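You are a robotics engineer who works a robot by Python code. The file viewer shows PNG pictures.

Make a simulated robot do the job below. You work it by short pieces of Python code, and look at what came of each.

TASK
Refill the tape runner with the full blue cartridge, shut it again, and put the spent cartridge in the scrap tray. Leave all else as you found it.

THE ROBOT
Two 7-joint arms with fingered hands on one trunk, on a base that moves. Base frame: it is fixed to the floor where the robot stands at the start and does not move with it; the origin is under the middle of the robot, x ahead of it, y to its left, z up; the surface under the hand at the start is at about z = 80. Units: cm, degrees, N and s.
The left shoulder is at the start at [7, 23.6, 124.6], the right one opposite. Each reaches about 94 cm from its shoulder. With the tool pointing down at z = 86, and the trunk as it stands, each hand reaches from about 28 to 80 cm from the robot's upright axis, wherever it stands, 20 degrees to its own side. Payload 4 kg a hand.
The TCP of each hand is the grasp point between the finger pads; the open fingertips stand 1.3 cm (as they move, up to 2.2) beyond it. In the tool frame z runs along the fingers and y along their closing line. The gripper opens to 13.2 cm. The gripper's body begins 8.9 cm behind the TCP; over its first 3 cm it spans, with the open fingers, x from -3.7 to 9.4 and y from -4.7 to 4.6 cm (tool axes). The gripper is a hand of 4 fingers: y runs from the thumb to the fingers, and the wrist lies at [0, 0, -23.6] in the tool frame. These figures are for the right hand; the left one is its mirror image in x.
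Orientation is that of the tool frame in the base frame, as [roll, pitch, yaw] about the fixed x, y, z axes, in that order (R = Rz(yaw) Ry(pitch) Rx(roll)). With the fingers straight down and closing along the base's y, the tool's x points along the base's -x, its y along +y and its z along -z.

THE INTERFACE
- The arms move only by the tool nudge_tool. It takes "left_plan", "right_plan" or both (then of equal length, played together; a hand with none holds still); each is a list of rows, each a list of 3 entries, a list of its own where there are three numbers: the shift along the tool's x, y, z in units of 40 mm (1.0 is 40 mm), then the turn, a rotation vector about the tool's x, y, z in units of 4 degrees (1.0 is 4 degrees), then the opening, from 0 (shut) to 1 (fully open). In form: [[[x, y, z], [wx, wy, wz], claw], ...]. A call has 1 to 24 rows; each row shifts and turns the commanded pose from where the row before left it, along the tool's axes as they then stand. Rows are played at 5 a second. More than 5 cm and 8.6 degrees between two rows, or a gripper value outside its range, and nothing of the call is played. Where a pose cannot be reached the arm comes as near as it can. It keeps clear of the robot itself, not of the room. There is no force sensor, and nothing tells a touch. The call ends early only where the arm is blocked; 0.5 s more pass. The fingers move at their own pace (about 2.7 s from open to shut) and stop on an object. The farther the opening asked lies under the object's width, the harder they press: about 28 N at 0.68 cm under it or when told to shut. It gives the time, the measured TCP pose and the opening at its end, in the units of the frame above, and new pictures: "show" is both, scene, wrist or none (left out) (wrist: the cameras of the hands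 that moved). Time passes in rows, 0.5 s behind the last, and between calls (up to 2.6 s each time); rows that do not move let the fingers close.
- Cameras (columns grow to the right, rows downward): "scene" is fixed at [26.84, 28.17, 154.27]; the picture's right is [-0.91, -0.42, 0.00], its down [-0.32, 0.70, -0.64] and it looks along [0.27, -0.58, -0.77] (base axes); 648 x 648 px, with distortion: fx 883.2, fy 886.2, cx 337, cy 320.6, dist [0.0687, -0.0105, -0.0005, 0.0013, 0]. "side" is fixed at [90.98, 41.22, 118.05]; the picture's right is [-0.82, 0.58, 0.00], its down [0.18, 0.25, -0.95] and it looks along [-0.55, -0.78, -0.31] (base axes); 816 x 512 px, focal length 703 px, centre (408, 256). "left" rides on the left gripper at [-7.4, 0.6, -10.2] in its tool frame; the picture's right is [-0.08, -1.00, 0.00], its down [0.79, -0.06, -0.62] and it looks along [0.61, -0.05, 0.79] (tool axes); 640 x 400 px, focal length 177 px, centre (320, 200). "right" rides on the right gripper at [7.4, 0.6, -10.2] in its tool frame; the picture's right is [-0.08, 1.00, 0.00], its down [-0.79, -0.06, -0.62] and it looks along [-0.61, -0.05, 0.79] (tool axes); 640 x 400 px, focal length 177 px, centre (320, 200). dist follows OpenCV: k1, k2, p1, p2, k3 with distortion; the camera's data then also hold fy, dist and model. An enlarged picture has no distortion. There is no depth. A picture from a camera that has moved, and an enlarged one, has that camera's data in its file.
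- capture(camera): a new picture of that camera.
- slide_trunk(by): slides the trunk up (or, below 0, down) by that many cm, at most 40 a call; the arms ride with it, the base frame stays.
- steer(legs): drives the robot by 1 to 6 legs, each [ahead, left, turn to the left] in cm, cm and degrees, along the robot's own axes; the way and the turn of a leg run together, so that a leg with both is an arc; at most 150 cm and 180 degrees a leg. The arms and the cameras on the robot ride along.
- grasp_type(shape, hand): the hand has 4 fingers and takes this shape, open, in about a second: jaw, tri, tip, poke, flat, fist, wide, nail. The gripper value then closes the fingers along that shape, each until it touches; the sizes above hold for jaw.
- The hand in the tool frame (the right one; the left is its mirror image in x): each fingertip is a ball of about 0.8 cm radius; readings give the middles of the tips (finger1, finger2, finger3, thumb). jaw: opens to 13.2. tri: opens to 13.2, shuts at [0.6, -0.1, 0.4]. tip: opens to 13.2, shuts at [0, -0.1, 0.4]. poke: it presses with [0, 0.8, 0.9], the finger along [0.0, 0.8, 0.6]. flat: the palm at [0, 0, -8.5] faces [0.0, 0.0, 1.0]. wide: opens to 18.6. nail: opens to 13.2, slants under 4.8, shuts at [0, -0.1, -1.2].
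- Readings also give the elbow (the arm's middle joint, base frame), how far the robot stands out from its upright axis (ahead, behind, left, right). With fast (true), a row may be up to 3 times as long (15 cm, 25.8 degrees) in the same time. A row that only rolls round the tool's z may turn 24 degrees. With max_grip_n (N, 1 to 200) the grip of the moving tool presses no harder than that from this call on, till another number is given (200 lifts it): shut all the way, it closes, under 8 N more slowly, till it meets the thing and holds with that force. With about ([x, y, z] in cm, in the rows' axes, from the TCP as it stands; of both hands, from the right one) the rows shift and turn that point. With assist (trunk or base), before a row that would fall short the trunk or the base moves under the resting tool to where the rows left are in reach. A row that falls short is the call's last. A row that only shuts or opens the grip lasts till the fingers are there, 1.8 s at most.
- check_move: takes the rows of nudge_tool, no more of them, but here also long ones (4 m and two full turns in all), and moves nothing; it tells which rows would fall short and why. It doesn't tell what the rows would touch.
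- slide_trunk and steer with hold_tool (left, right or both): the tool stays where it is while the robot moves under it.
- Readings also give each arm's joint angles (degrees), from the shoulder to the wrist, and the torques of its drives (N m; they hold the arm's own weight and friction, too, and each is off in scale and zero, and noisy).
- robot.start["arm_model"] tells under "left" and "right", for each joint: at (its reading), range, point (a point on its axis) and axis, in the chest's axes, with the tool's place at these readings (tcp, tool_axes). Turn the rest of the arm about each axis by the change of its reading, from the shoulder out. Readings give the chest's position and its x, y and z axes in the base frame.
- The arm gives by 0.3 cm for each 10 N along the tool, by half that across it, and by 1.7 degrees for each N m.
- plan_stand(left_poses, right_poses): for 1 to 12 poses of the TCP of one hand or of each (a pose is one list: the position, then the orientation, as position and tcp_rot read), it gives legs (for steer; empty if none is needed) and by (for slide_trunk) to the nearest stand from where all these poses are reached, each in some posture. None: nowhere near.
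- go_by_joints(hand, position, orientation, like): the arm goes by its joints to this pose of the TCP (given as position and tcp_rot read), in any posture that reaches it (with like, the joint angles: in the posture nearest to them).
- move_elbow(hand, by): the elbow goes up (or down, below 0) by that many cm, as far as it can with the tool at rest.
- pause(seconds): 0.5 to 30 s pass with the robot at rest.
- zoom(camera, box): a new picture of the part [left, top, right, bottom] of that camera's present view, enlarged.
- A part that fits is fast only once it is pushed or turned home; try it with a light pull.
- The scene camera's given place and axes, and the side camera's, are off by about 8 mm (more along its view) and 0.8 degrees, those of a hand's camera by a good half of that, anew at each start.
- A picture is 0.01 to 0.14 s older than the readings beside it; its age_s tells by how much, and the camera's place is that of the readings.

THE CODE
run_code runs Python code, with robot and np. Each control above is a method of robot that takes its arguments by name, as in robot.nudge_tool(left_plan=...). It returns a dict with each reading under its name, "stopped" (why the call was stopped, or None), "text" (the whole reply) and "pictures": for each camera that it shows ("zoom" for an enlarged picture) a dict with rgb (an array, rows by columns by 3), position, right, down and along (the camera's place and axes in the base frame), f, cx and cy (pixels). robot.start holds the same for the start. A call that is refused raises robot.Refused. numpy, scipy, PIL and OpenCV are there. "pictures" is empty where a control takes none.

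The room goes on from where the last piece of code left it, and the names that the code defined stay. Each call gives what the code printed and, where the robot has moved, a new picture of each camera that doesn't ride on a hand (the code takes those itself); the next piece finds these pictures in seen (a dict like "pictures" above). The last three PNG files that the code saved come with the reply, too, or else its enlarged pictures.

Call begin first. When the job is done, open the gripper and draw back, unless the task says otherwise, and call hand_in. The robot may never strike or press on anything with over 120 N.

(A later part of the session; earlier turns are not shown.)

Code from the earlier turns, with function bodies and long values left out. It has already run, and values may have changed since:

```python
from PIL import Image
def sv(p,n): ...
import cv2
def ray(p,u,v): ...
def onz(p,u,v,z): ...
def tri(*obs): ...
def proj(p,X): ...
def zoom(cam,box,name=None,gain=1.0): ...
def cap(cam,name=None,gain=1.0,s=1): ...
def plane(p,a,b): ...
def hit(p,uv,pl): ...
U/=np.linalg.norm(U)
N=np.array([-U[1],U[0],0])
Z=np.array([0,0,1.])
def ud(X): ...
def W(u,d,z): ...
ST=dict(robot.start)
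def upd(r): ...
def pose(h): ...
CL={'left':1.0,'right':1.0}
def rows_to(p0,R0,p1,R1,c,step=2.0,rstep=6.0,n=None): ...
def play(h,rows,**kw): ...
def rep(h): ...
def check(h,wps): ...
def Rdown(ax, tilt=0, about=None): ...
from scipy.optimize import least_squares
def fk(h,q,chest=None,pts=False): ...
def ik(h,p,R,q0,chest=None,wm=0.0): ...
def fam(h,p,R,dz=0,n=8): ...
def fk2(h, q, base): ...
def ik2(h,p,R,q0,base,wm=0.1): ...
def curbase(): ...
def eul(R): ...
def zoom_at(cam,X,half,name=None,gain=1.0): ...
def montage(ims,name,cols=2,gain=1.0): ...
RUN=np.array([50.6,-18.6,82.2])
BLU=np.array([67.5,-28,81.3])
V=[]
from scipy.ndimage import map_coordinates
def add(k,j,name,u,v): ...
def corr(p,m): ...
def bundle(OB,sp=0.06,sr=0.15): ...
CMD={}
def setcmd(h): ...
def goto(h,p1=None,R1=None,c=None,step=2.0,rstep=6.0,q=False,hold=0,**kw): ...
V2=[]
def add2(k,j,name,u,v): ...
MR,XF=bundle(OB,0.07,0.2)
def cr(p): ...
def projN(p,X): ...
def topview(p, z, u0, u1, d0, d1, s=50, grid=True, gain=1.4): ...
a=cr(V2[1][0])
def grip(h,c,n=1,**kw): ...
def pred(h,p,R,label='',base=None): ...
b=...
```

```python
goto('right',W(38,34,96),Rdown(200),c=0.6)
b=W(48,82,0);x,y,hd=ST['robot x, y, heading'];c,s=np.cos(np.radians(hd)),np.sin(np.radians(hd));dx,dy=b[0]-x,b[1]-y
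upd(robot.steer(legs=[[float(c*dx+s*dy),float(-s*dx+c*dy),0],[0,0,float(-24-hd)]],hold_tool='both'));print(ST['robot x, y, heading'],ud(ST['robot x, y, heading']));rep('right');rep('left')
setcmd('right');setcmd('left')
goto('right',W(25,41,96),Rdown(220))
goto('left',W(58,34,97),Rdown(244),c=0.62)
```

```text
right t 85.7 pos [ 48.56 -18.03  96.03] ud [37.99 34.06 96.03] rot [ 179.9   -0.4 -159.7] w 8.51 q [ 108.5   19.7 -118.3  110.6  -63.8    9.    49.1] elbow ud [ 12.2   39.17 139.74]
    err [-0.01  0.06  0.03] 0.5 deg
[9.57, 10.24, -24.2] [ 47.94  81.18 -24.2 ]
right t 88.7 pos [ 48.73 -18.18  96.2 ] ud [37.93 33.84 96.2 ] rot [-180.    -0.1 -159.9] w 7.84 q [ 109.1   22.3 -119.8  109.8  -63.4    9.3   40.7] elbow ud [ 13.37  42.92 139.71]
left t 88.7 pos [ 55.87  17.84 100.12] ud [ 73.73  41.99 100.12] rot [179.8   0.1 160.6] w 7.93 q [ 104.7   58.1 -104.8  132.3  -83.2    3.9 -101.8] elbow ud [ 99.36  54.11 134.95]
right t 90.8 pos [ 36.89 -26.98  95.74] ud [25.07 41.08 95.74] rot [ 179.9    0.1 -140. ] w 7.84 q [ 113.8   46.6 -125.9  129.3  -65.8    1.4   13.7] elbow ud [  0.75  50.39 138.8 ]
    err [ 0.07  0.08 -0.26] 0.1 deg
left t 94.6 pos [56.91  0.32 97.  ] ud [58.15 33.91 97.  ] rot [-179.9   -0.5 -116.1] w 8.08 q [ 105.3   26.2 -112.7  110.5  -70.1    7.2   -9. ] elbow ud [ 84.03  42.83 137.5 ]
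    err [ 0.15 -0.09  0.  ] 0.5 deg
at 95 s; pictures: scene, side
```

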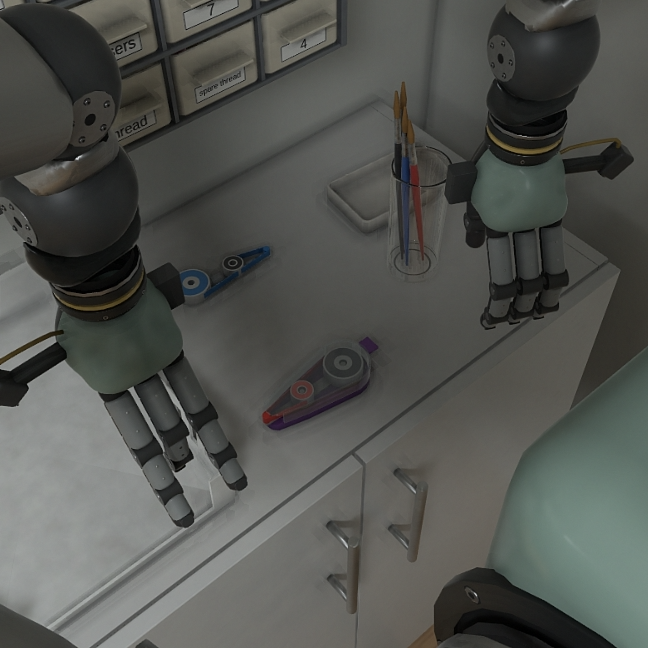

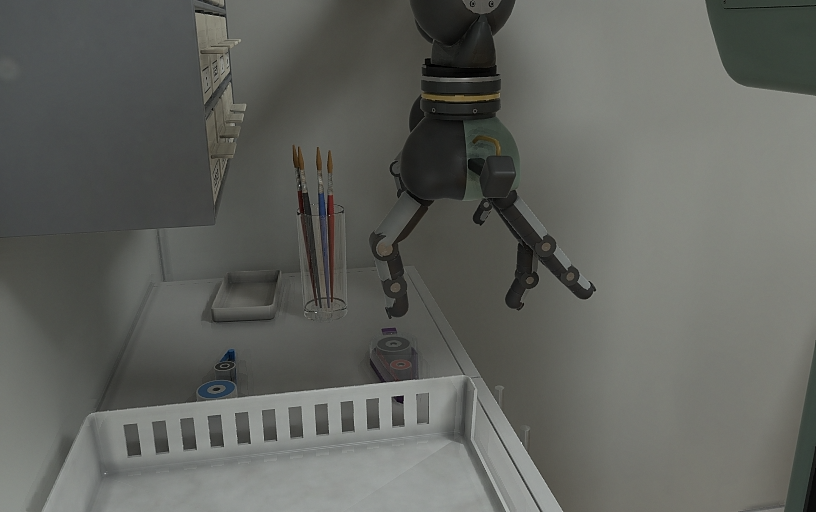

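```python
VL=[]
for (u,d,z,ax) in[(46,32,93,215),(42,31,89,275),(37.3,32.36,88,244.4),(37.3,32.36,84.8,244.4)]:
    goto('left',W(u,d,z),Rdown(ax),hold=1,q=True)
    VL.append((zoom_at('left',RUN,12),zoom_at('left',BLU,10)))
rep('left')
montage([v[0] for v in VL],'a.png',gain=1.3);montage([v[1] for v in VL],'b.png',gain=1.3)
z=zoom_at('right',W(37,32.3,83),12,'c.png',1.3)
```

```text
left t 102.0 pos [ 50.02 -19.21  84.66] ud [37.51 32.25 84.66] rot [-180.    -0.1 -115.6] w 8.08 q [  89.3  -10.7 -117.5   71.4  -63.5    7.7   -7.3] elbow ud [ 62.13  41.13 128.27]
at 102 s; pictures: scene, side, a.png, b.png, c.png
```

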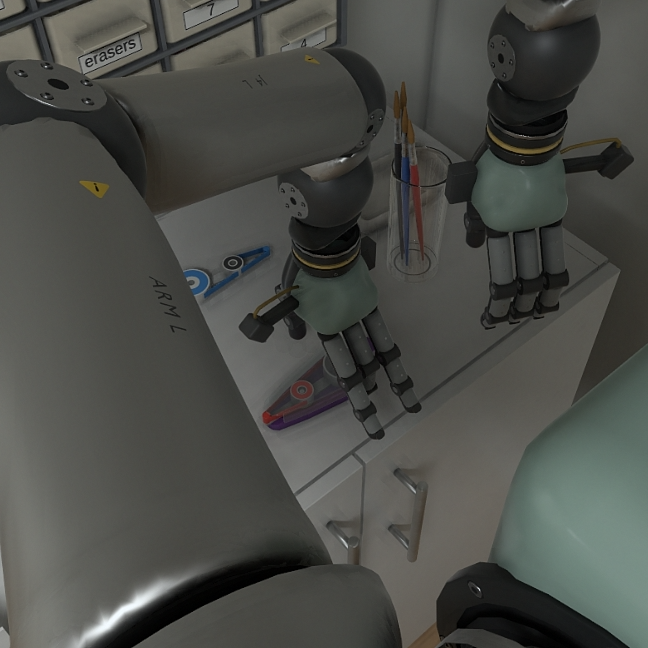

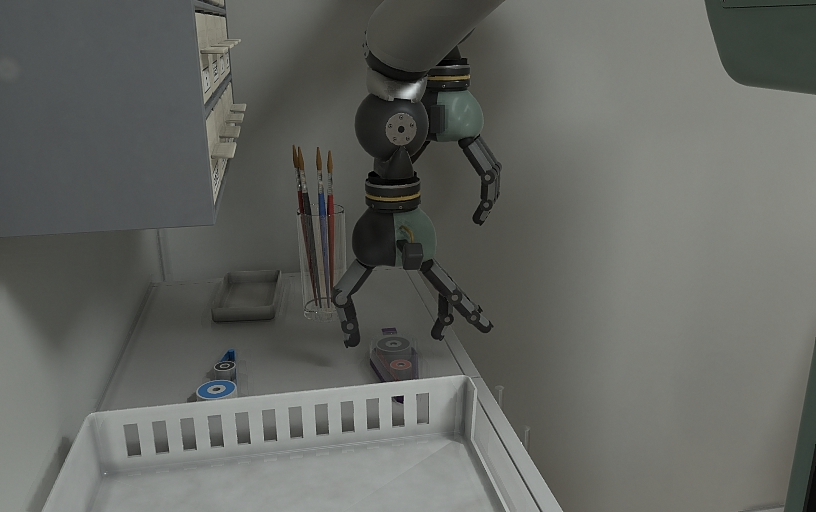

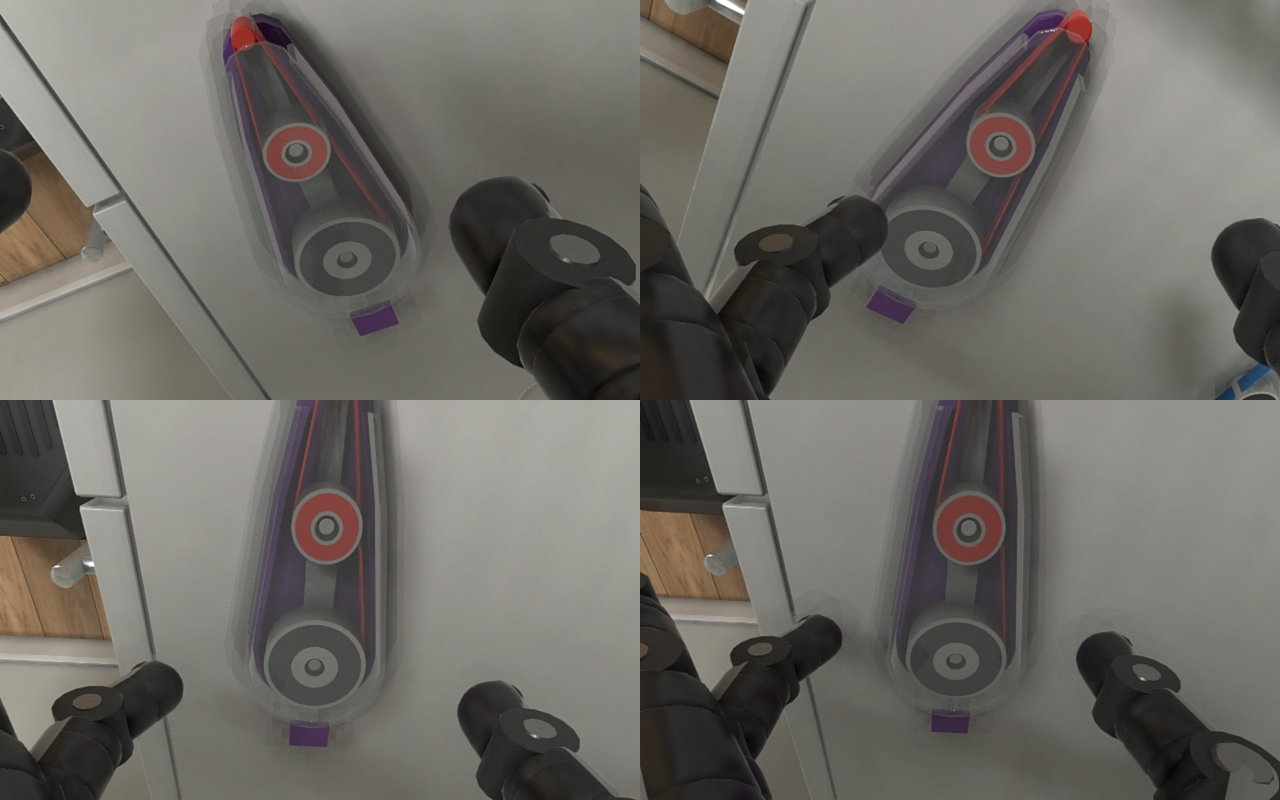

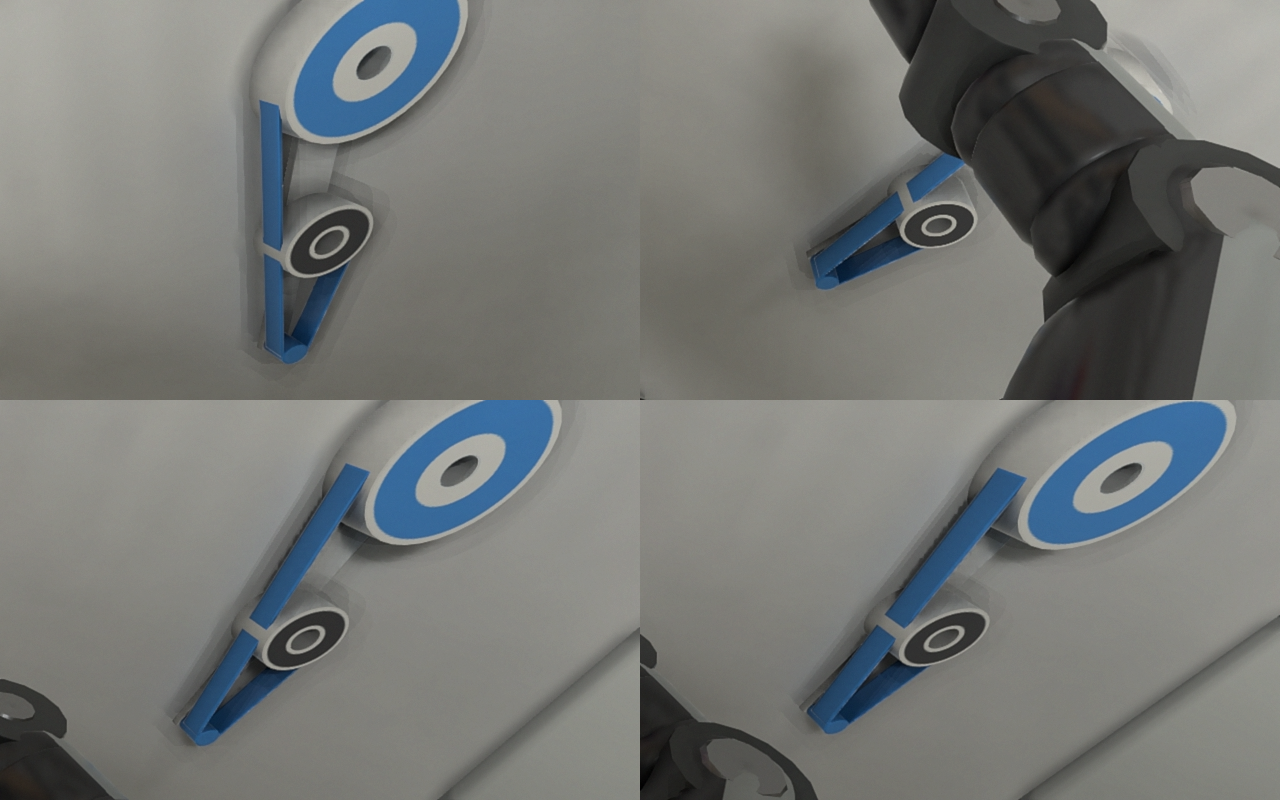

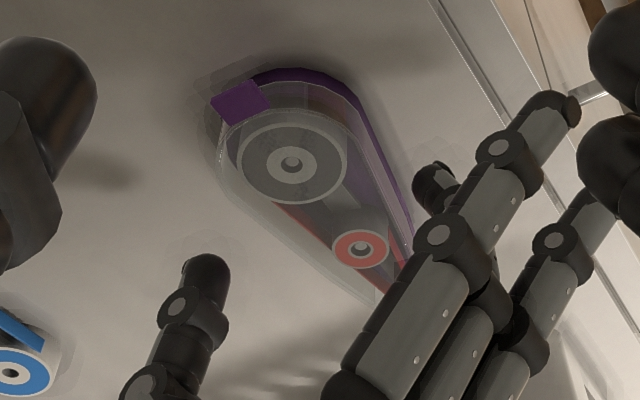

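```python
OL=[]
for j,L in enumerate([[(0,'rb',347,260),(0,'rs',297,152),(0,'t1',399,324),(0,'t2',360,337),(1,'rb',928,250),(1,'rs',1001,145),(1,'t2',866,308),(1,'t1',904,324),(2,'rb',314,667),(2,'rs',327,527),(2,'t2',289,745),(2,'t1',327,747),(3,'rb',956,661),(3,'rs',969,528),(3,'t2',931,731),(3,'t1',968,733)],
  [(0,'bb',374,63),(0,'bs',329,242),(0,'bt',294,353),(1,'bs',938,225),(1,'bt',827,283),(2,'bb',459,471),(2,'bs',306,639),(3,'bb',1121,478),(3,'bs',944,638)]]):
    for k,n_,u,v in L: OL.append((VL[k][j],n_,u-640*(k%2),v-400*(k//2)))
def f(x):
    E=x[6:].reshape(-1,6);r=[]
    for p,n_,u,v in OL:
        k=[i for i in range(4) if p is VL[i][0] or p is VL[i][1]][0]
        r+=list(proj(corr(p,x[:6]+E[k]),XF[n_])-[u,v])
    return np.r_[r,(E/[.07,.07,.07,.2,.2,.2]).ravel(),x[:6]/[.4,.4,.4,.5,.5,.5]]
s=least_squares(f,np.zeros(30));ML=s.x[:6];print(ML,np.sqrt(np.mean(s.fun[:2*len(OL)]**2)));print(s.x[6:].reshape(-1,6))
def cr(p): return corr(p,{'right':MR,'left':ML}[p['cam']])
goto('left',W(37.2,32.42,82.55),step=1,c=0.52,hold=2)
rep('left')
grip('left',0.0,6,max_grip_n=10)
rep('left')
G0=zoom_at('left',W(38,32.3,82.5),12,'a.png',1.3);z=zoom_at('right',W(37,32.3,82),10,'b.png',1.4);z=zoom_at('side',W(37,32.3,83),8,'c.png',1.5)
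```

```text
[-0.36  0.    0.29  0.04  0.11  0.01] 0.4427952355516996
[[ 0.04 -0.02  0.11 -0.    0.07  0.01]
 [-0.07  0.   -0.06  0.01 -0.09  0.03]
 [ 0.03 -0.01 -0.01  0.03  0.03 -0.02]
 [-0.01  0.03 -0.03 -0.03  0.01 -0.03]]
left t 103.4 pos [ 49.82 -19.38  82.66] ud [37.27 32.36 82.66] rot [-179.9   -0.1 -115.6] w 6.93 q [  86.9  -11.8 -119.1   68.6  -62.     6.9   -8.4] elbow ud [ 61.68  41.37 126.88]
    err [ 0.07 -0.06  0.11] 0.1 deg
left t 103.4 pos [ 49.82 -19.38  82.66] ud [37.27 32.36 82.66] rot [-179.9   -0.1 -115.6] w 6.93 q [  86.9  -11.8 -119.1   68.6  -62.     6.9   -8.4] elbow ud [ 61.68  41.37 126.88]
left c 0.000 w 4.66 [[-2.24, 8.55, 0.1], [-0.05, 3.12, 0.47], [2.31, 8.5, 0.08], [-0.01, -3.29, 0.34]]
left t 105.7 pos [ 49.82 -19.37  82.65] ud [37.28 32.36 82.65] rot [-179.9   -0.1 -115.6] w 4.66 q [  86.9  -11.8 -119.1   68.6  -62.     7.    -8.4] elbow ud [ 61.68  41.37 126.88]
at 106 s; pictures: scene, side, a.png, b.png, c.png
```

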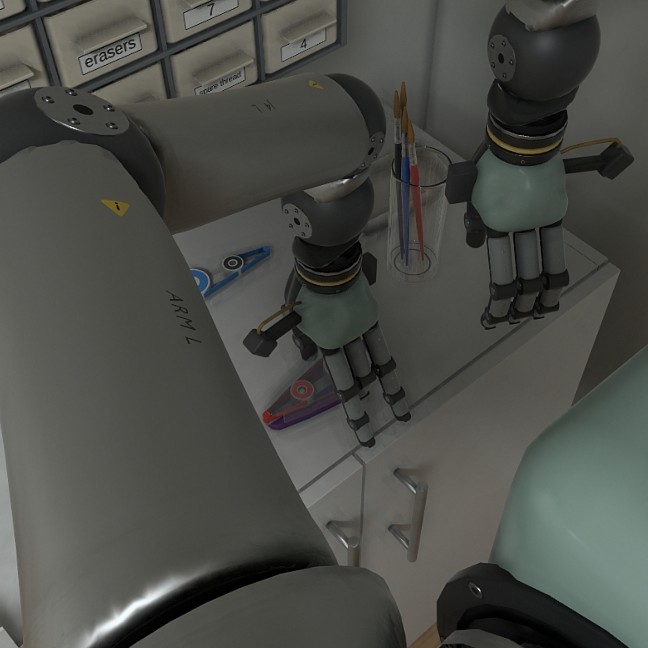

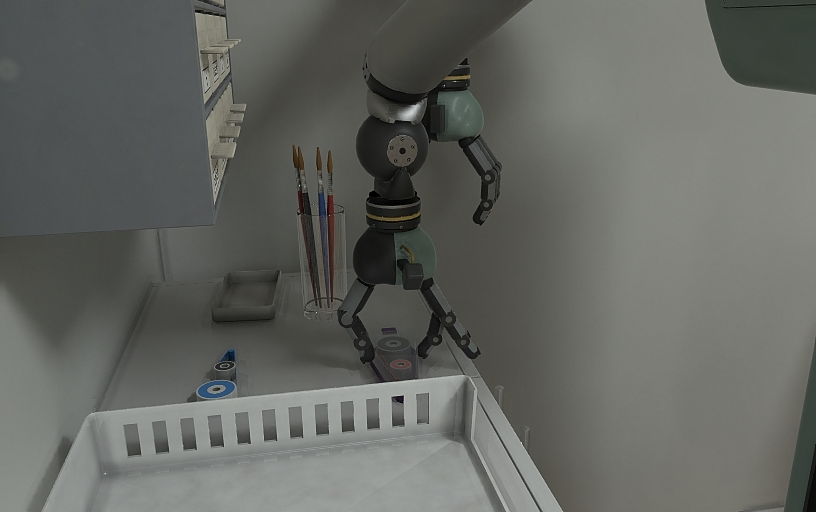

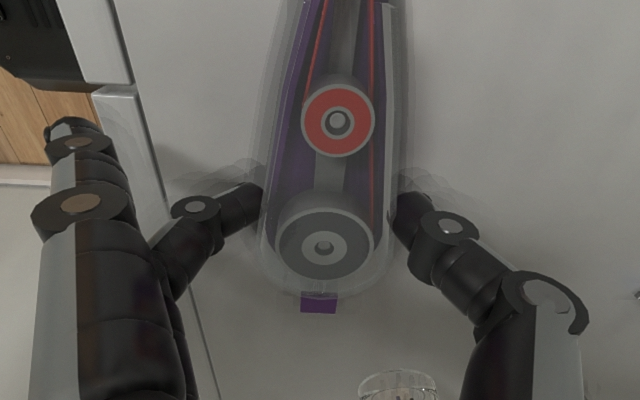

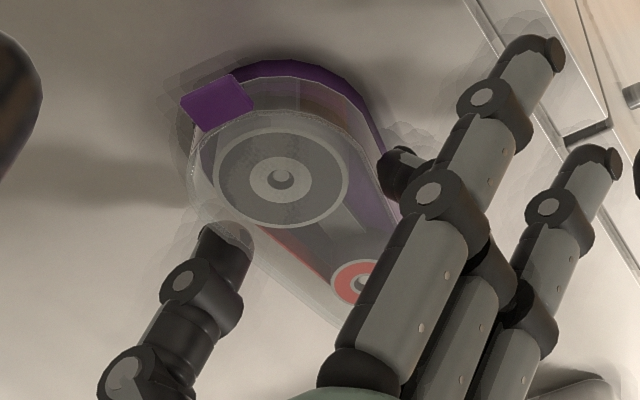

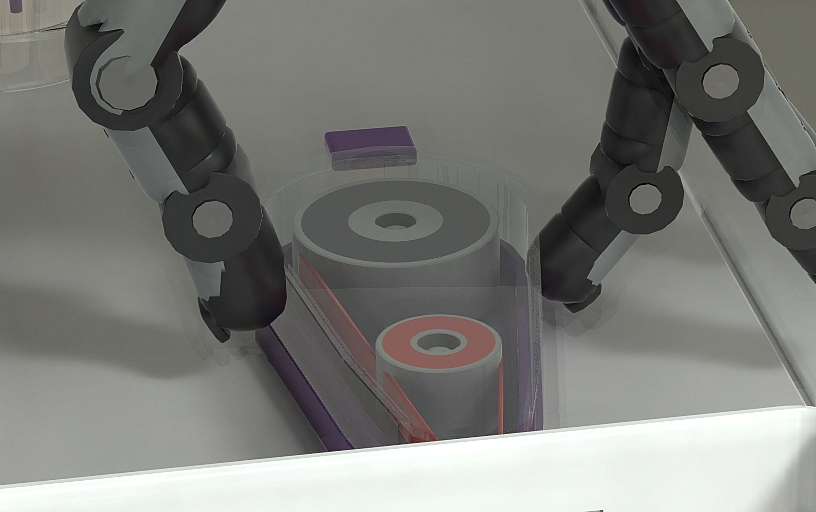

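```python
COV0=(CMD['left'][0].copy(),CMD['left'][1].copy());COV0m=pose('left')
goto('left',CMD['left'][0]+[0,0,0.6],step=0.15,hold=1)
G1=zoom_at('left',W(38,32.3,82.5),12,'a.png',1.3);z=zoom_at('right',W(37,32.3,82),10,'b.png',1.4);z=zoom('scene',[245,350,365,450],'c.png',1.6)
```

```text
left t 106.9 pos [ 49.82 -19.39  83.1 ] ud [37.26 32.36 83.1 ] rot [-179.9   -0.1 -115.6] w 4.66 q [  87.4  -11.6 -118.6   69.3  -62.4    7.    -8.1] elbow ud [ 61.38  41.43 127.09]
    err [ 0.06 -0.06 -0.05] 0.1 deg
at 107 s; pictures: scene, side, a.png, b.png, c.png
```

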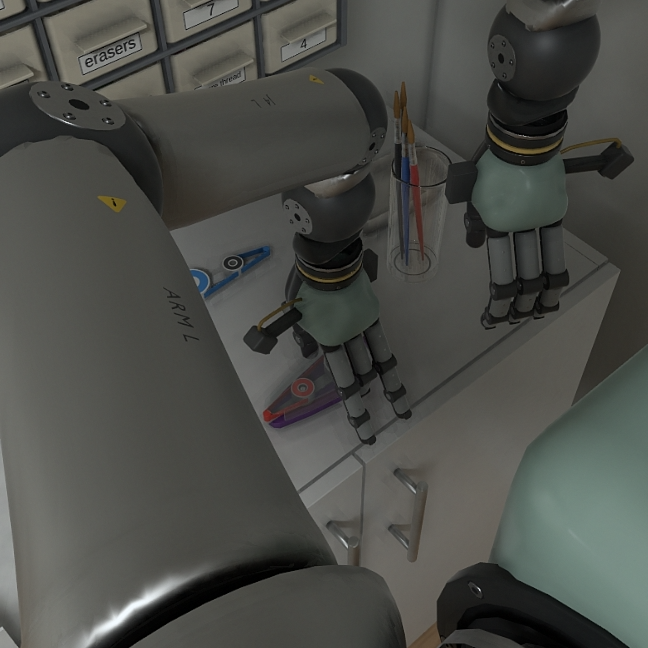

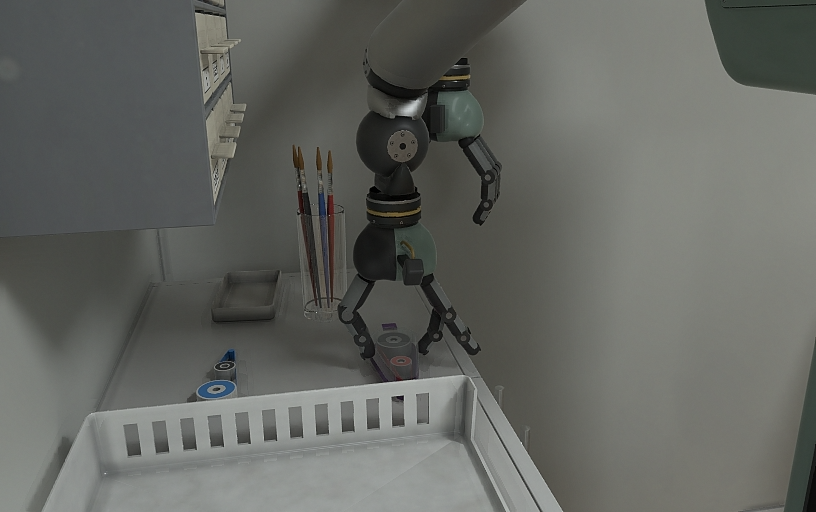

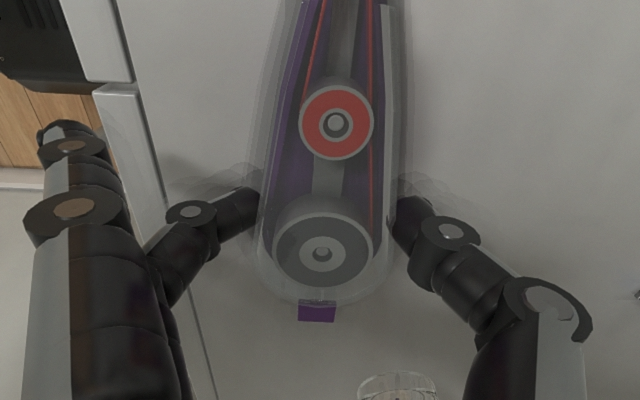

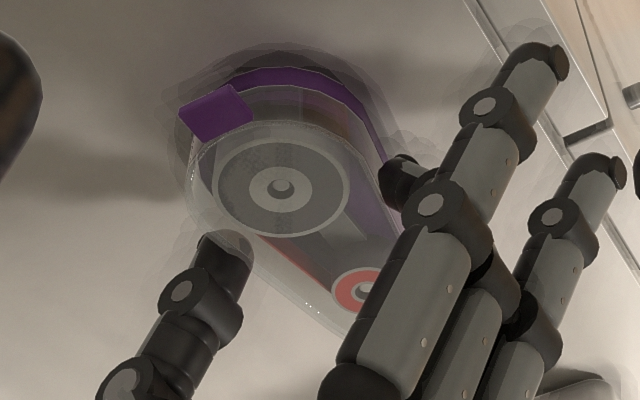

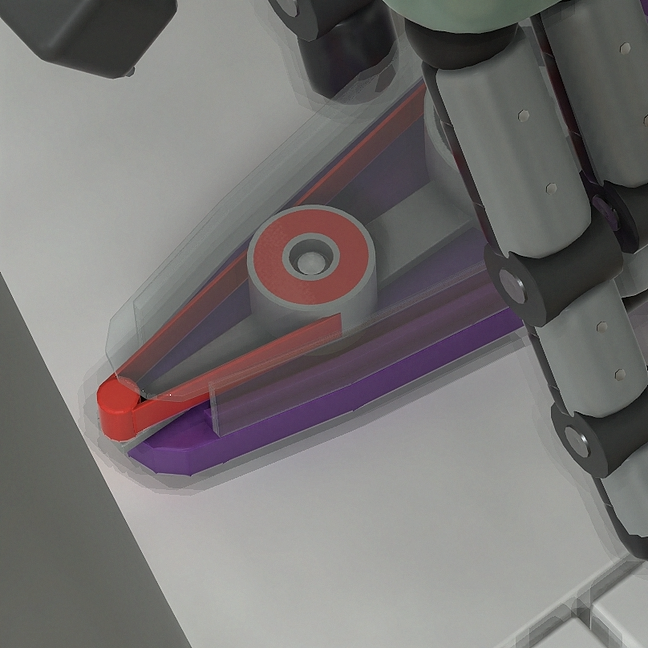

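```python
goto('left',COV0[0]-[0,0,0.05],step=0.15,hold=1)
grip('left',0.52,3)
goto('left',W(38,32.4,87),step=1.5)
ims=[]
for sh,c in(('tip',0.34),('nail',0.40),('nail',0.34),('nail',0.27)):
    if ST['left_shape']!=sh: upd(robot.grasp_type(shape=sh,hand='left'))
    grip('left',c,8)
    ims.append(zoom_at('side',W(38,32.4,87.6),7))
montage(ims,'a.png',2,1.7)
```

```text
left t 108.2 pos [ 49.9  -19.45  82.63] ud [37.24 32.26 82.63] rot [-179.9   -0.1 -115.6] w 4.66 q [  86.7  -12.  -119.1   68.1  -62.     7.1   -8.7] elbow ud [ 61.5   41.1  126.82]
    err [ 0.04 -0.16  0.13] 0.1 deg
left c 0.520 w 6.82 [[-2.31, 9.8, -0.72], [-0.05, 4.18, 0.5], [2.22, 9.77, -0.78], [-0.03, -4.23, 0.42]]
left t 111.6 pos [ 50.2  -18.83  87.07] ud [37.93 32.24 87.07] rot [-179.9   -0.2 -115.6] w 6.82 q [  91.4   -8.9 -115.3   74.5  -65.4    7.8   -6.6] elbow ud [ 63.08  40.88 129.69]
    err [-0.07 -0.16  0.07] 0.2 deg
left c 0.340 w 4.61 [[-2.36, 10.26, -1.17], [0.02, 3.15, 0.48], [2.27, 10.08, -1.1], [0.0, -3.35, 0.29]]
left c 0.400 w 5.21 [[-2.29, 10.22, -1.11], [-0.01, 3.33, -0.8], [2.29, 10.3, -1.3], [-0.02, -3.57, -0.96]]
left c 0.340 w 4.27 [[-2.26, 10.15, -0.96], [-0.12, 3.04, -1.13], [2.29, 10.1, -1.02], [-0.15, -3.23, -1.18]]
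left c 0.270 w 3.6 [[-2.31, 10.17, -1.18], [-0.05, 2.48, -1.12], [2.31, 10.26, -1.26], [-0.04, -2.72, -1.34]]
at 123 s; pictures: scene, side, a.png
```

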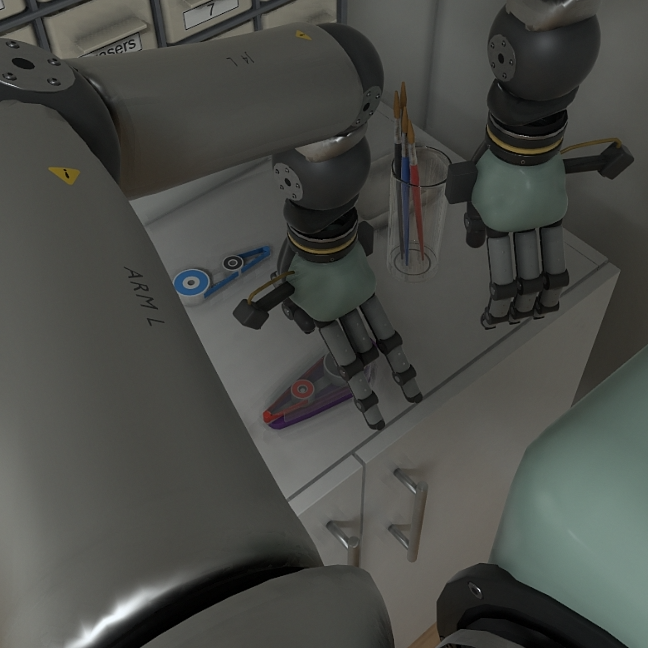

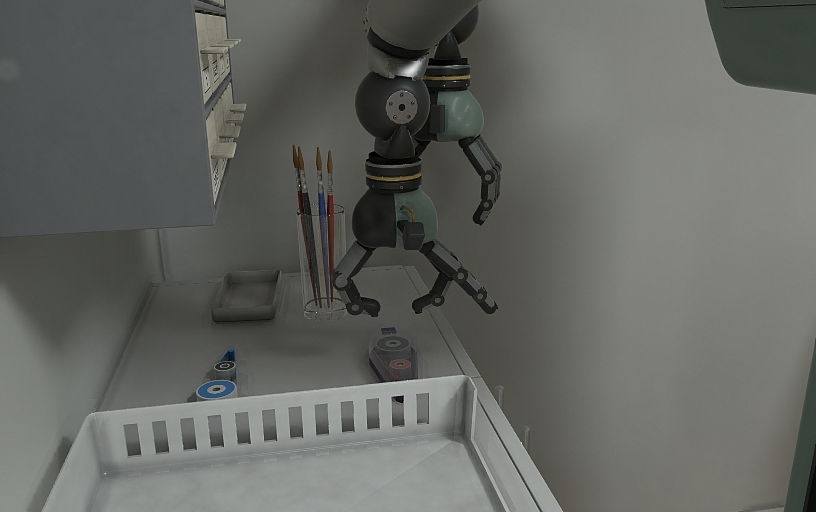

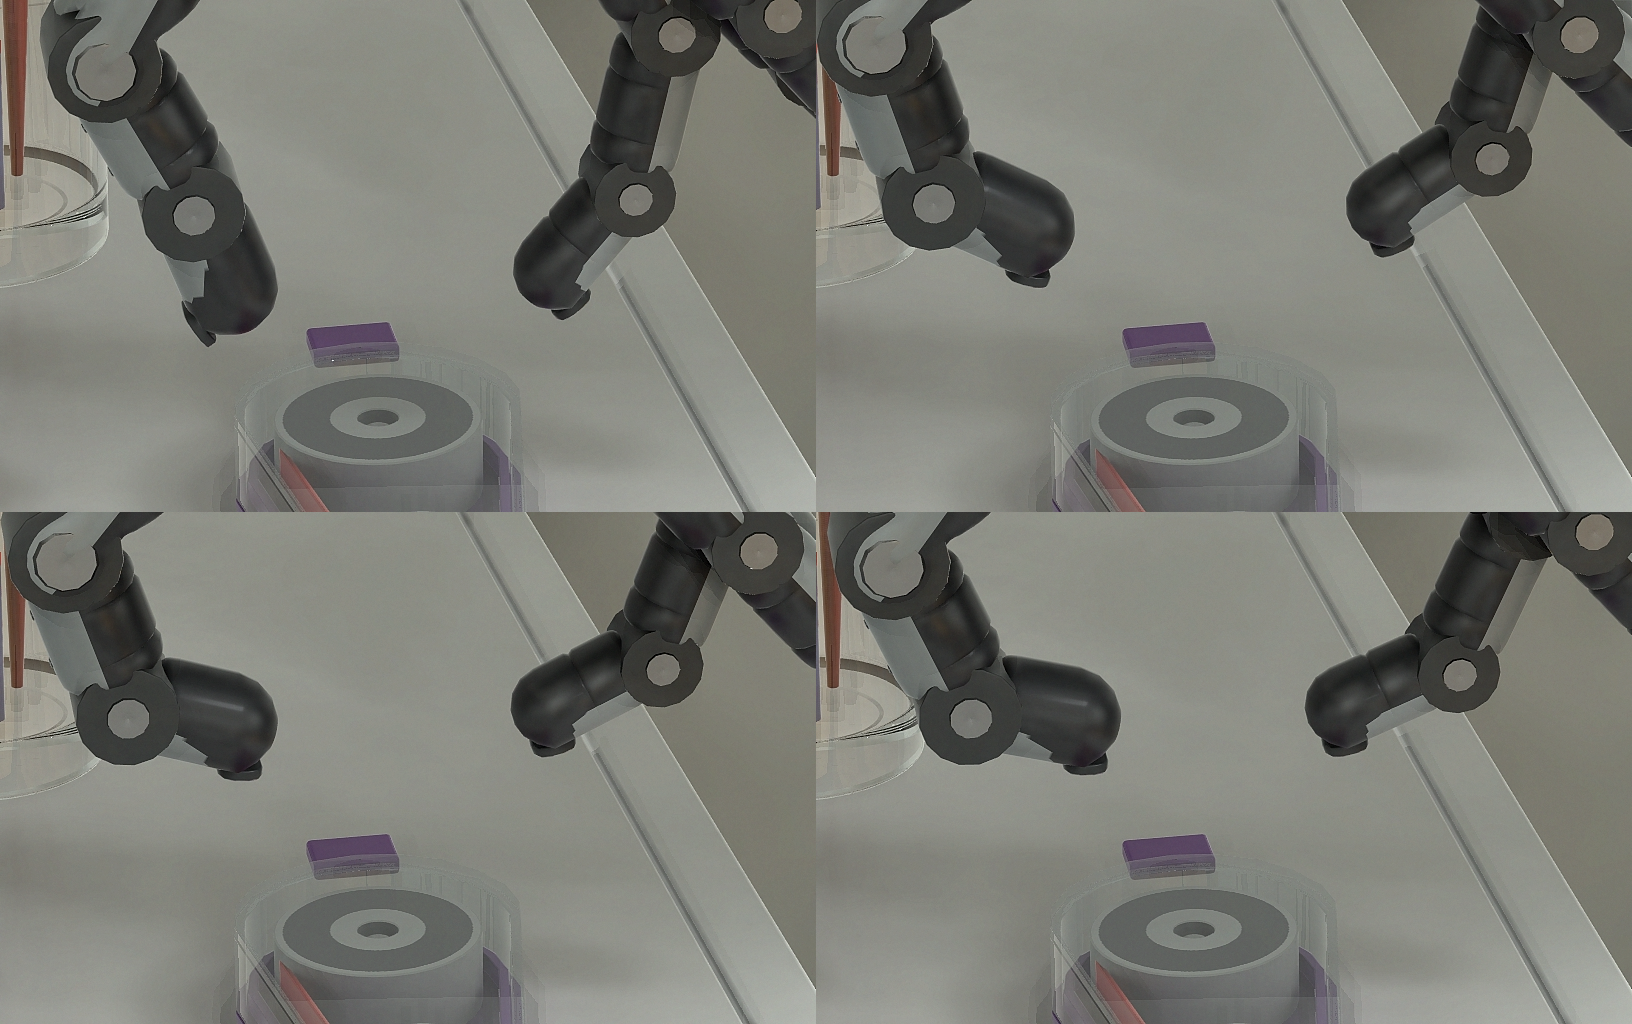

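```python
def fitc(p,X0,r,win=0.2,it=3,nrm=Z,sign=0,full=False):
    img=cv2.GaussianBlur(np.asarray(p['rgb']).astype('float32'),(0,0),0.8);X=np.array(X0,float)
    e1=np.cross(nrm,[0,1,0]);e1/=np.linalg.norm(e1);e2=np.cross(nrm,e1)
    th=np.linspace(0,2*np.pi,90,endpoint=False);D=np.cos(th)[:,None]*e1+np.sin(th)[:,None]*e2
    for k in range(it):
        w=win if k==0 else min(win,0.09)
        rr=np.linspace(r-w,r+w,61);P=X+rr[None,:,None]*D[:,None,:];a,b=projN(p,P)
        prof=np.stack([map_coordinates(img[...,c],[b,a],order=1,mode='nearest') for c in range(3)],-1)
        g=np.gradient(prof,axis=1)
        g=np.linalg.norm(g,axis=2) if sign==0 else sign*g.sum(2)
        j=g.argmax(1);pts=np.c_[rr[j]*np.cos(th),rr[j]*np.sin(th)]
        s=least_squares(lambda x:np.linalg.norm(pts-x[:2],axis=1)-x[2],[0,0,r],loss='cauchy',f_scale=0.015)
        X=X+s.x[0]*e1+s.x[1]*e2;r=s.x[2]
    return X,r,float(np.mean(np.abs(s.fun)<0.025))
for k in range(6):
    p=cr(V[k][0]);a=fitc(p,XF['rb'],0.95,sign=-1);b=fitc(p,XF['rs'],0.52,0.1,sign=-1);c_=fitc(p,XF['rs'],1.06,0.08,sign=1);d_=fitc(p,XF['rb'],1.9,0.12,sign=1)
    print(ud(a[0]),np.round(a[1:],3),ud(d_[0]),np.round(d_[1:],3),ud(b[0]),np.round(b[1:],3),ud(c_[0]),np.round(c_[1:],3))
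upd(robot.grasp_type(shape='tip',hand='left'));grip('left',0.5,3)
upd(robot.grasp_type(shape='tip',hand='right'));grip('right',0.26,4)
p=cr(zoom_at('left',W(37,32.3,82.5),11,'a.png',1.3))
a=fitc(p,XF['rb'],0.95,0.3,sign=-1);b=fitc(p,XF['rs'],1.06,0.2,sign=1);print(ud(a[0]),a[1:],ud(b[0]),b[1:])
Image.fromarray(topview(p,82.6,30,47,28,37,60)).save('b.png')
```

```text
[35.57 32.34 82.48] [0.95 1.  ] [35.57 32.34 82.48] [1.89 1.  ] [40.92 32.21 82.44] [0.53 0.99] [40.92 32.21 82.44] [1.06 0.99]
[35.56 32.29 82.48] [0.94 1.  ] [35.56 32.29 82.48] [1.88 1.  ] [40.9  32.15 82.44] [0.53 1.  ] [40.9  32.15 82.44] [1.06 0.99]
[35.55 32.25 82.48] [0.95 1.  ] [35.55 32.25 82.48] [1.88 1.  ] [40.89 32.11 82.44] [0.53 1.  ] [40.89 32.11 82.44] [1.06 1.  ]
[35.42 32.37 82.48] [0.94 1.  ] [35.42 32.38 82.48] [1.88 1.  ] [40.75 32.23 82.44] [0.53 1.  ] [40.75 32.23 82.44] [1.06 1.  ]
[35.51 32.28 82.48] [0.95 1.  ] [35.51 32.28 82.48] [1.89 0.98] [40.86 32.14 82.44] [0.54 1.  ] [40.86 32.14 82.44] [1.07 1.  ]
[35.53 32.3  82.48] [0.94 0.98] [35.53 32.3  82.48] [1.87 0.96] [40.83 32.18 82.44] [0.53 1.  ] [40.83 32.18 82.44] [1.06 1.  ]
left c 0.500 w 6.5 [[-2.29, 9.96, -1.03], [-0.02, 4.0, 0.56], [2.31, 10.26, -1.26], [0.01, -4.21, 0.38]]
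right c 0.260 w 3.38 [[2.4, 10.0, -1.05], [0.01, 2.49, 0.48], [-2.33, 10.0, -1.03], [0.03, -2.77, 0.44]]
[35.41 32.25 82.48] (np.float64(0.934646139371812), 0.9888888888888889) [40.67 32.14 82.44] (np.float64(1.0498143446499657), 1.0)
at 131 s; pictures: scene, side, a.png, b.png
```

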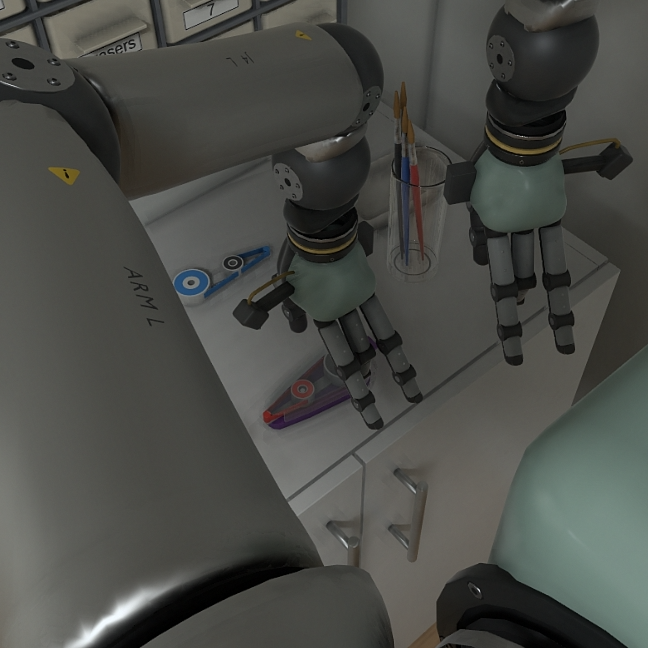

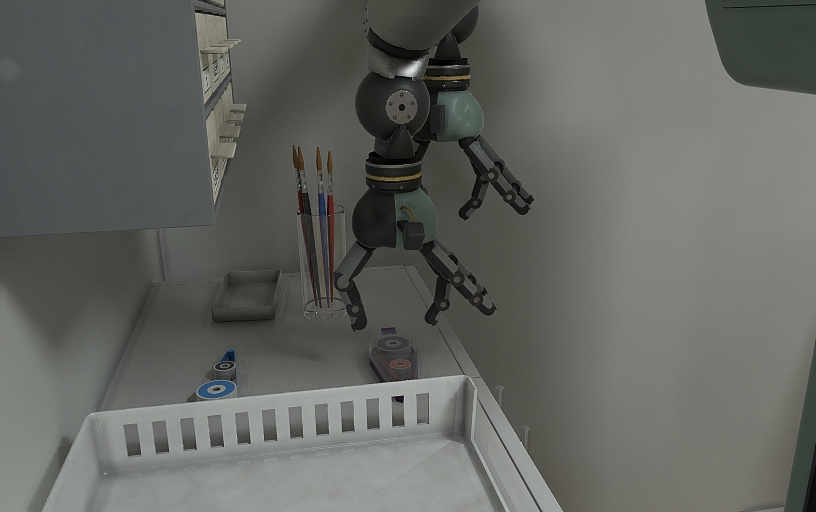

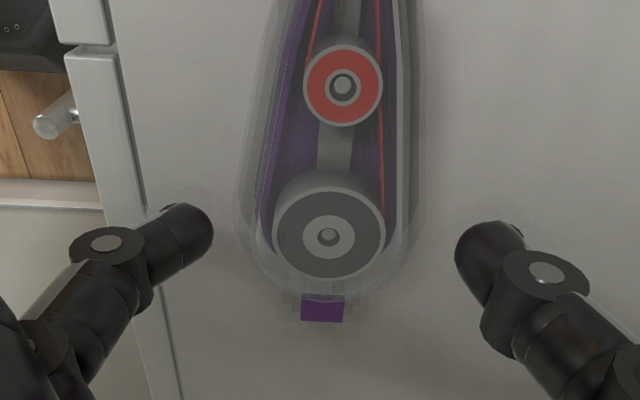

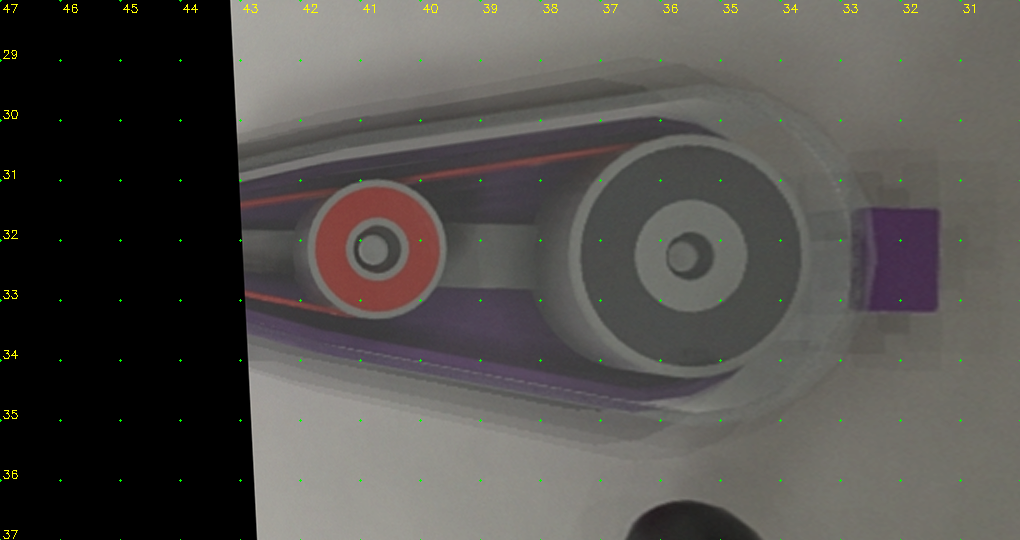

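```python
def tcp_for(P,R): return np.array(P)-R@np.array([0,-0.08,0.46])
RLh=Rdown(244.6,6,N);print(RLh[:,2]@U)
RRt=Rdown(244.6,24,-N);print(RRt[:,2]@U)
goto('left',tcp_for(W(39.4,32.2,84),RLh),RLh,c=0.47)
goto('left',tcp_for(W(39.4,32.25,81.4),RLh),step=0.8,hold=1)
TAB=W(31.88,32.33,82.45)
pre=tcp_for(TAB,RRt)-RRt[:,2]*3
pred('right',pre,RRt);pred('right',tcp_for(TAB,RRt),RRt)
check('right',[(W(28,38,90),RRt),(pre,RRt),(tcp_for(TAB,RRt),RRt)])
```

```text
-0.10452846326765347
0.4067366430758002
left t 132.3 pos [ 50.95 -17.46  84.51] ud [39.49 32.11 84.51] rot [-179.8   -6.2 -115.7] w 6.19 q [  88.7   -1.8 -116.6   79.8  -57.4    3.8   -8.3] elbow ud [ 67.46  40.06 128.26]
    err [ 0.04 -0.17  0.05] 0.4 deg
left t 133.4 pos [ 50.83 -17.37  81.76] ud [39.52 32.26 81.76] rot [-179.9   -6.2 -115.7] w 6.19 q [  86.    -2.8 -118.1   77.   -55.7    2.8   -9.8] elbow ud [ 66.73  40.11 126.46]
    err [ 0.07 -0.07 -0.1 ] 0.4 deg
 right [ 73.  52. -96. 101. -55.   3. -43.] err 0.00 m 29 elbow [ -1.  52. 123.] j5 [ 18.  33. 114.] wrist [ 21.  32. 107.]
 right [ 68.  49. -94.  98. -54.   1. -45.] err 0.00 m 30 elbow [  0.  51. 121.] j5 [ 19.  32. 112.] wrist [ 22.  32. 104.]
every row is in reach
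right fingertips at the last pose, as now bent (base frame): [[37.3, -22.5, 83.0], [45.2, -23.2, 82.5], [39.1, -18.7, 84.9], [49.9, -25.5, 82.5]]
at 133 s; pictures: scene, side
```

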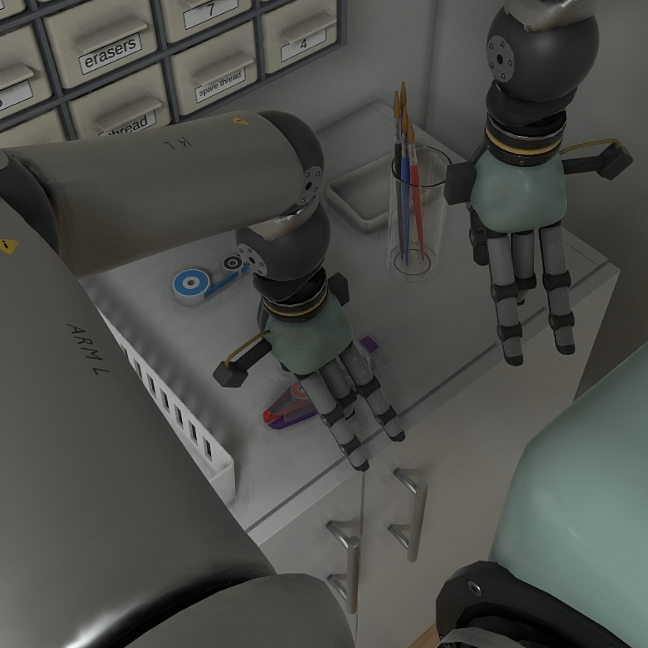

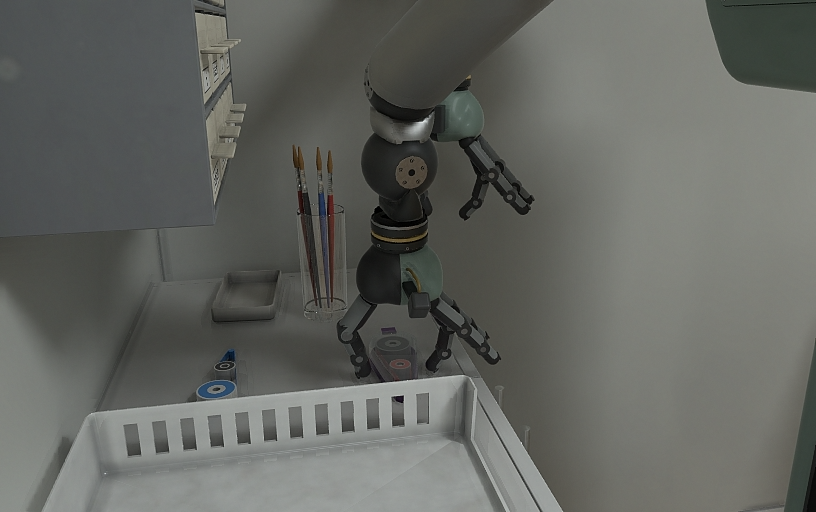

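```python
zs=zoom('scene',[370,70,470,190],'a.png',1.5);zd=zoom('side',[250,130,400,230],'b.png',1.5)
zr=cap('right','c.png',1.2,2)
```

```text
at 133 s; pictures: a.png, b.png, c.png
```

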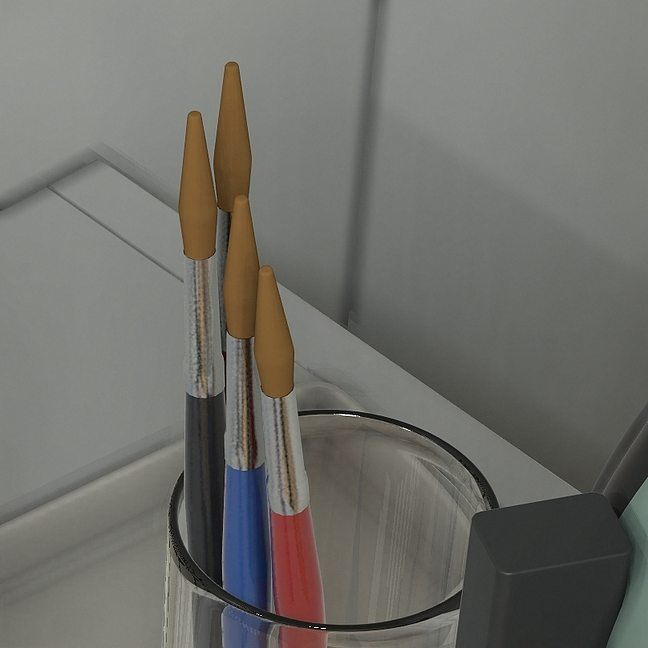

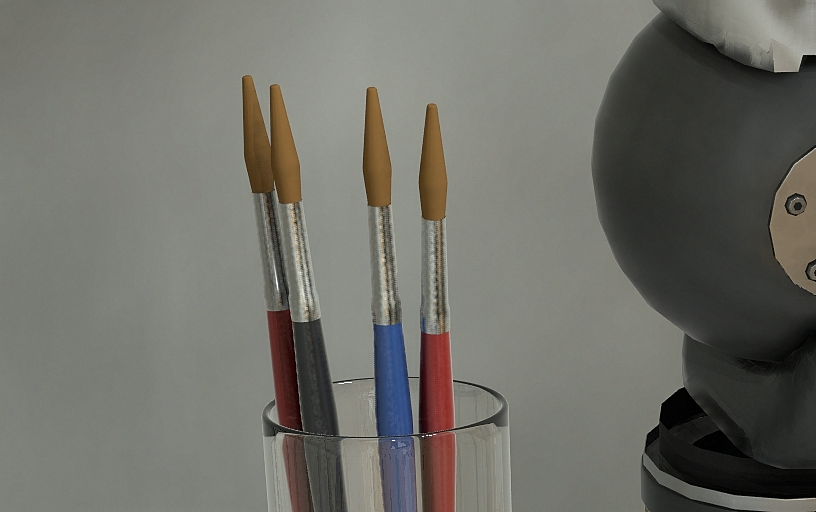

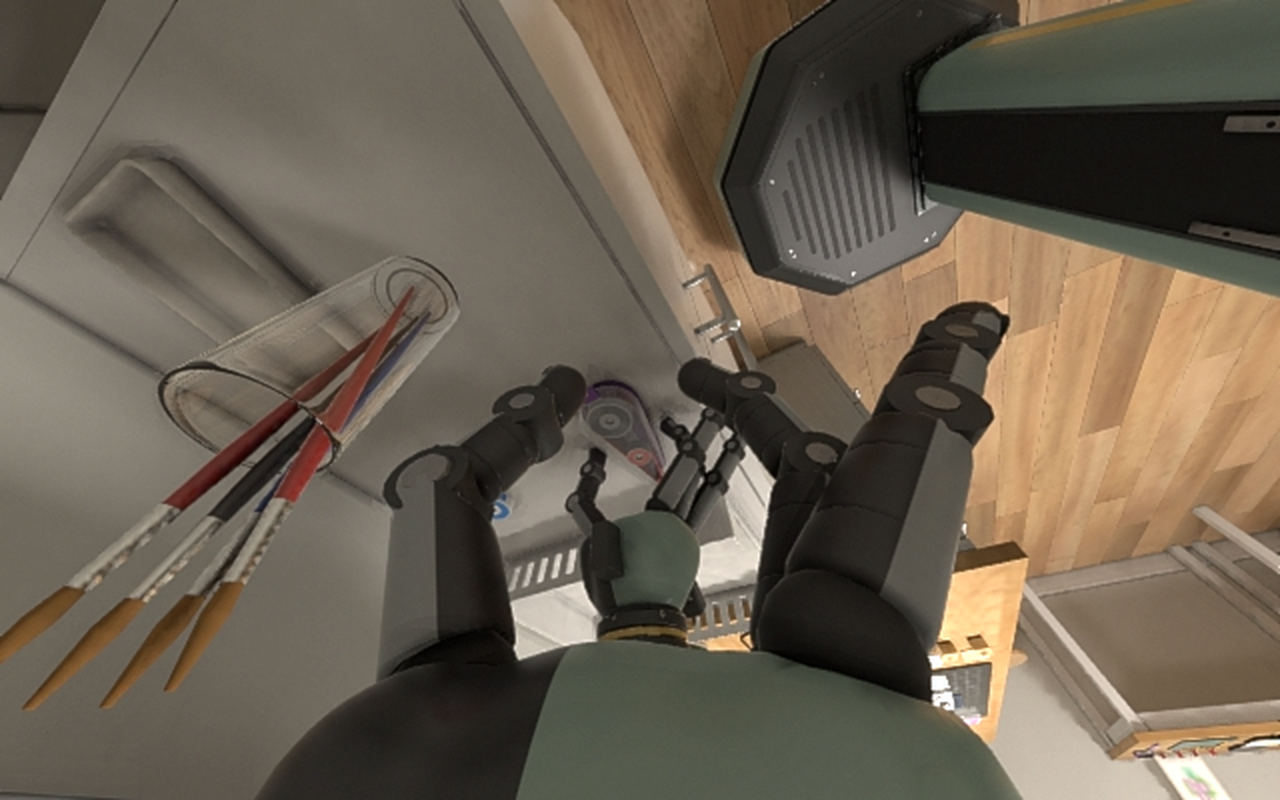

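```python
BR=[]
for a,b in[((232,63),(247,76)),((194,112),(275,86)),((241,196),(372,88)),((266,267),(432,104))]:
    X,e=tri((zs,*a),(zd,*b));BR.append(X);print(ud(X),e)
zr['cam']='right';q=cr(zr)
print(ud(tri((zs,266,267),(zd,432,104),(q,84,345))[0]),ud(tri((zs,241,196),(zd,372,88),(q,52,353))[0]))
for t in(24,20,16):
    R=Rdown(244.6,t,-N);p=tcp_for(TAB,R)
    print(t,[round(float(np.linalg.norm(np.cross(X-p,R[:,2]))),1) for X in BR])
```

```text
[ 19.31  22.64 103.92] [0.2, 0.2]
[ 20.79  23.24 103.9 ] [0.18, 0.18]
[ 21.86  25.52 103.94] [0.19, 0.19]
[ 22.58  26.9  103.62] [0.2, 0.2]
[ 22.54  26.89 103.49] [ 21.83  25.51 103.82]
24 [10.2, 9.3, 6.9, 5.5]
20 [10.7, 9.7, 7.2, 5.7]
16 [11.6, 10.3, 7.8, 6.3]
at 133 s; pictures: none, as the robot has not moved
```

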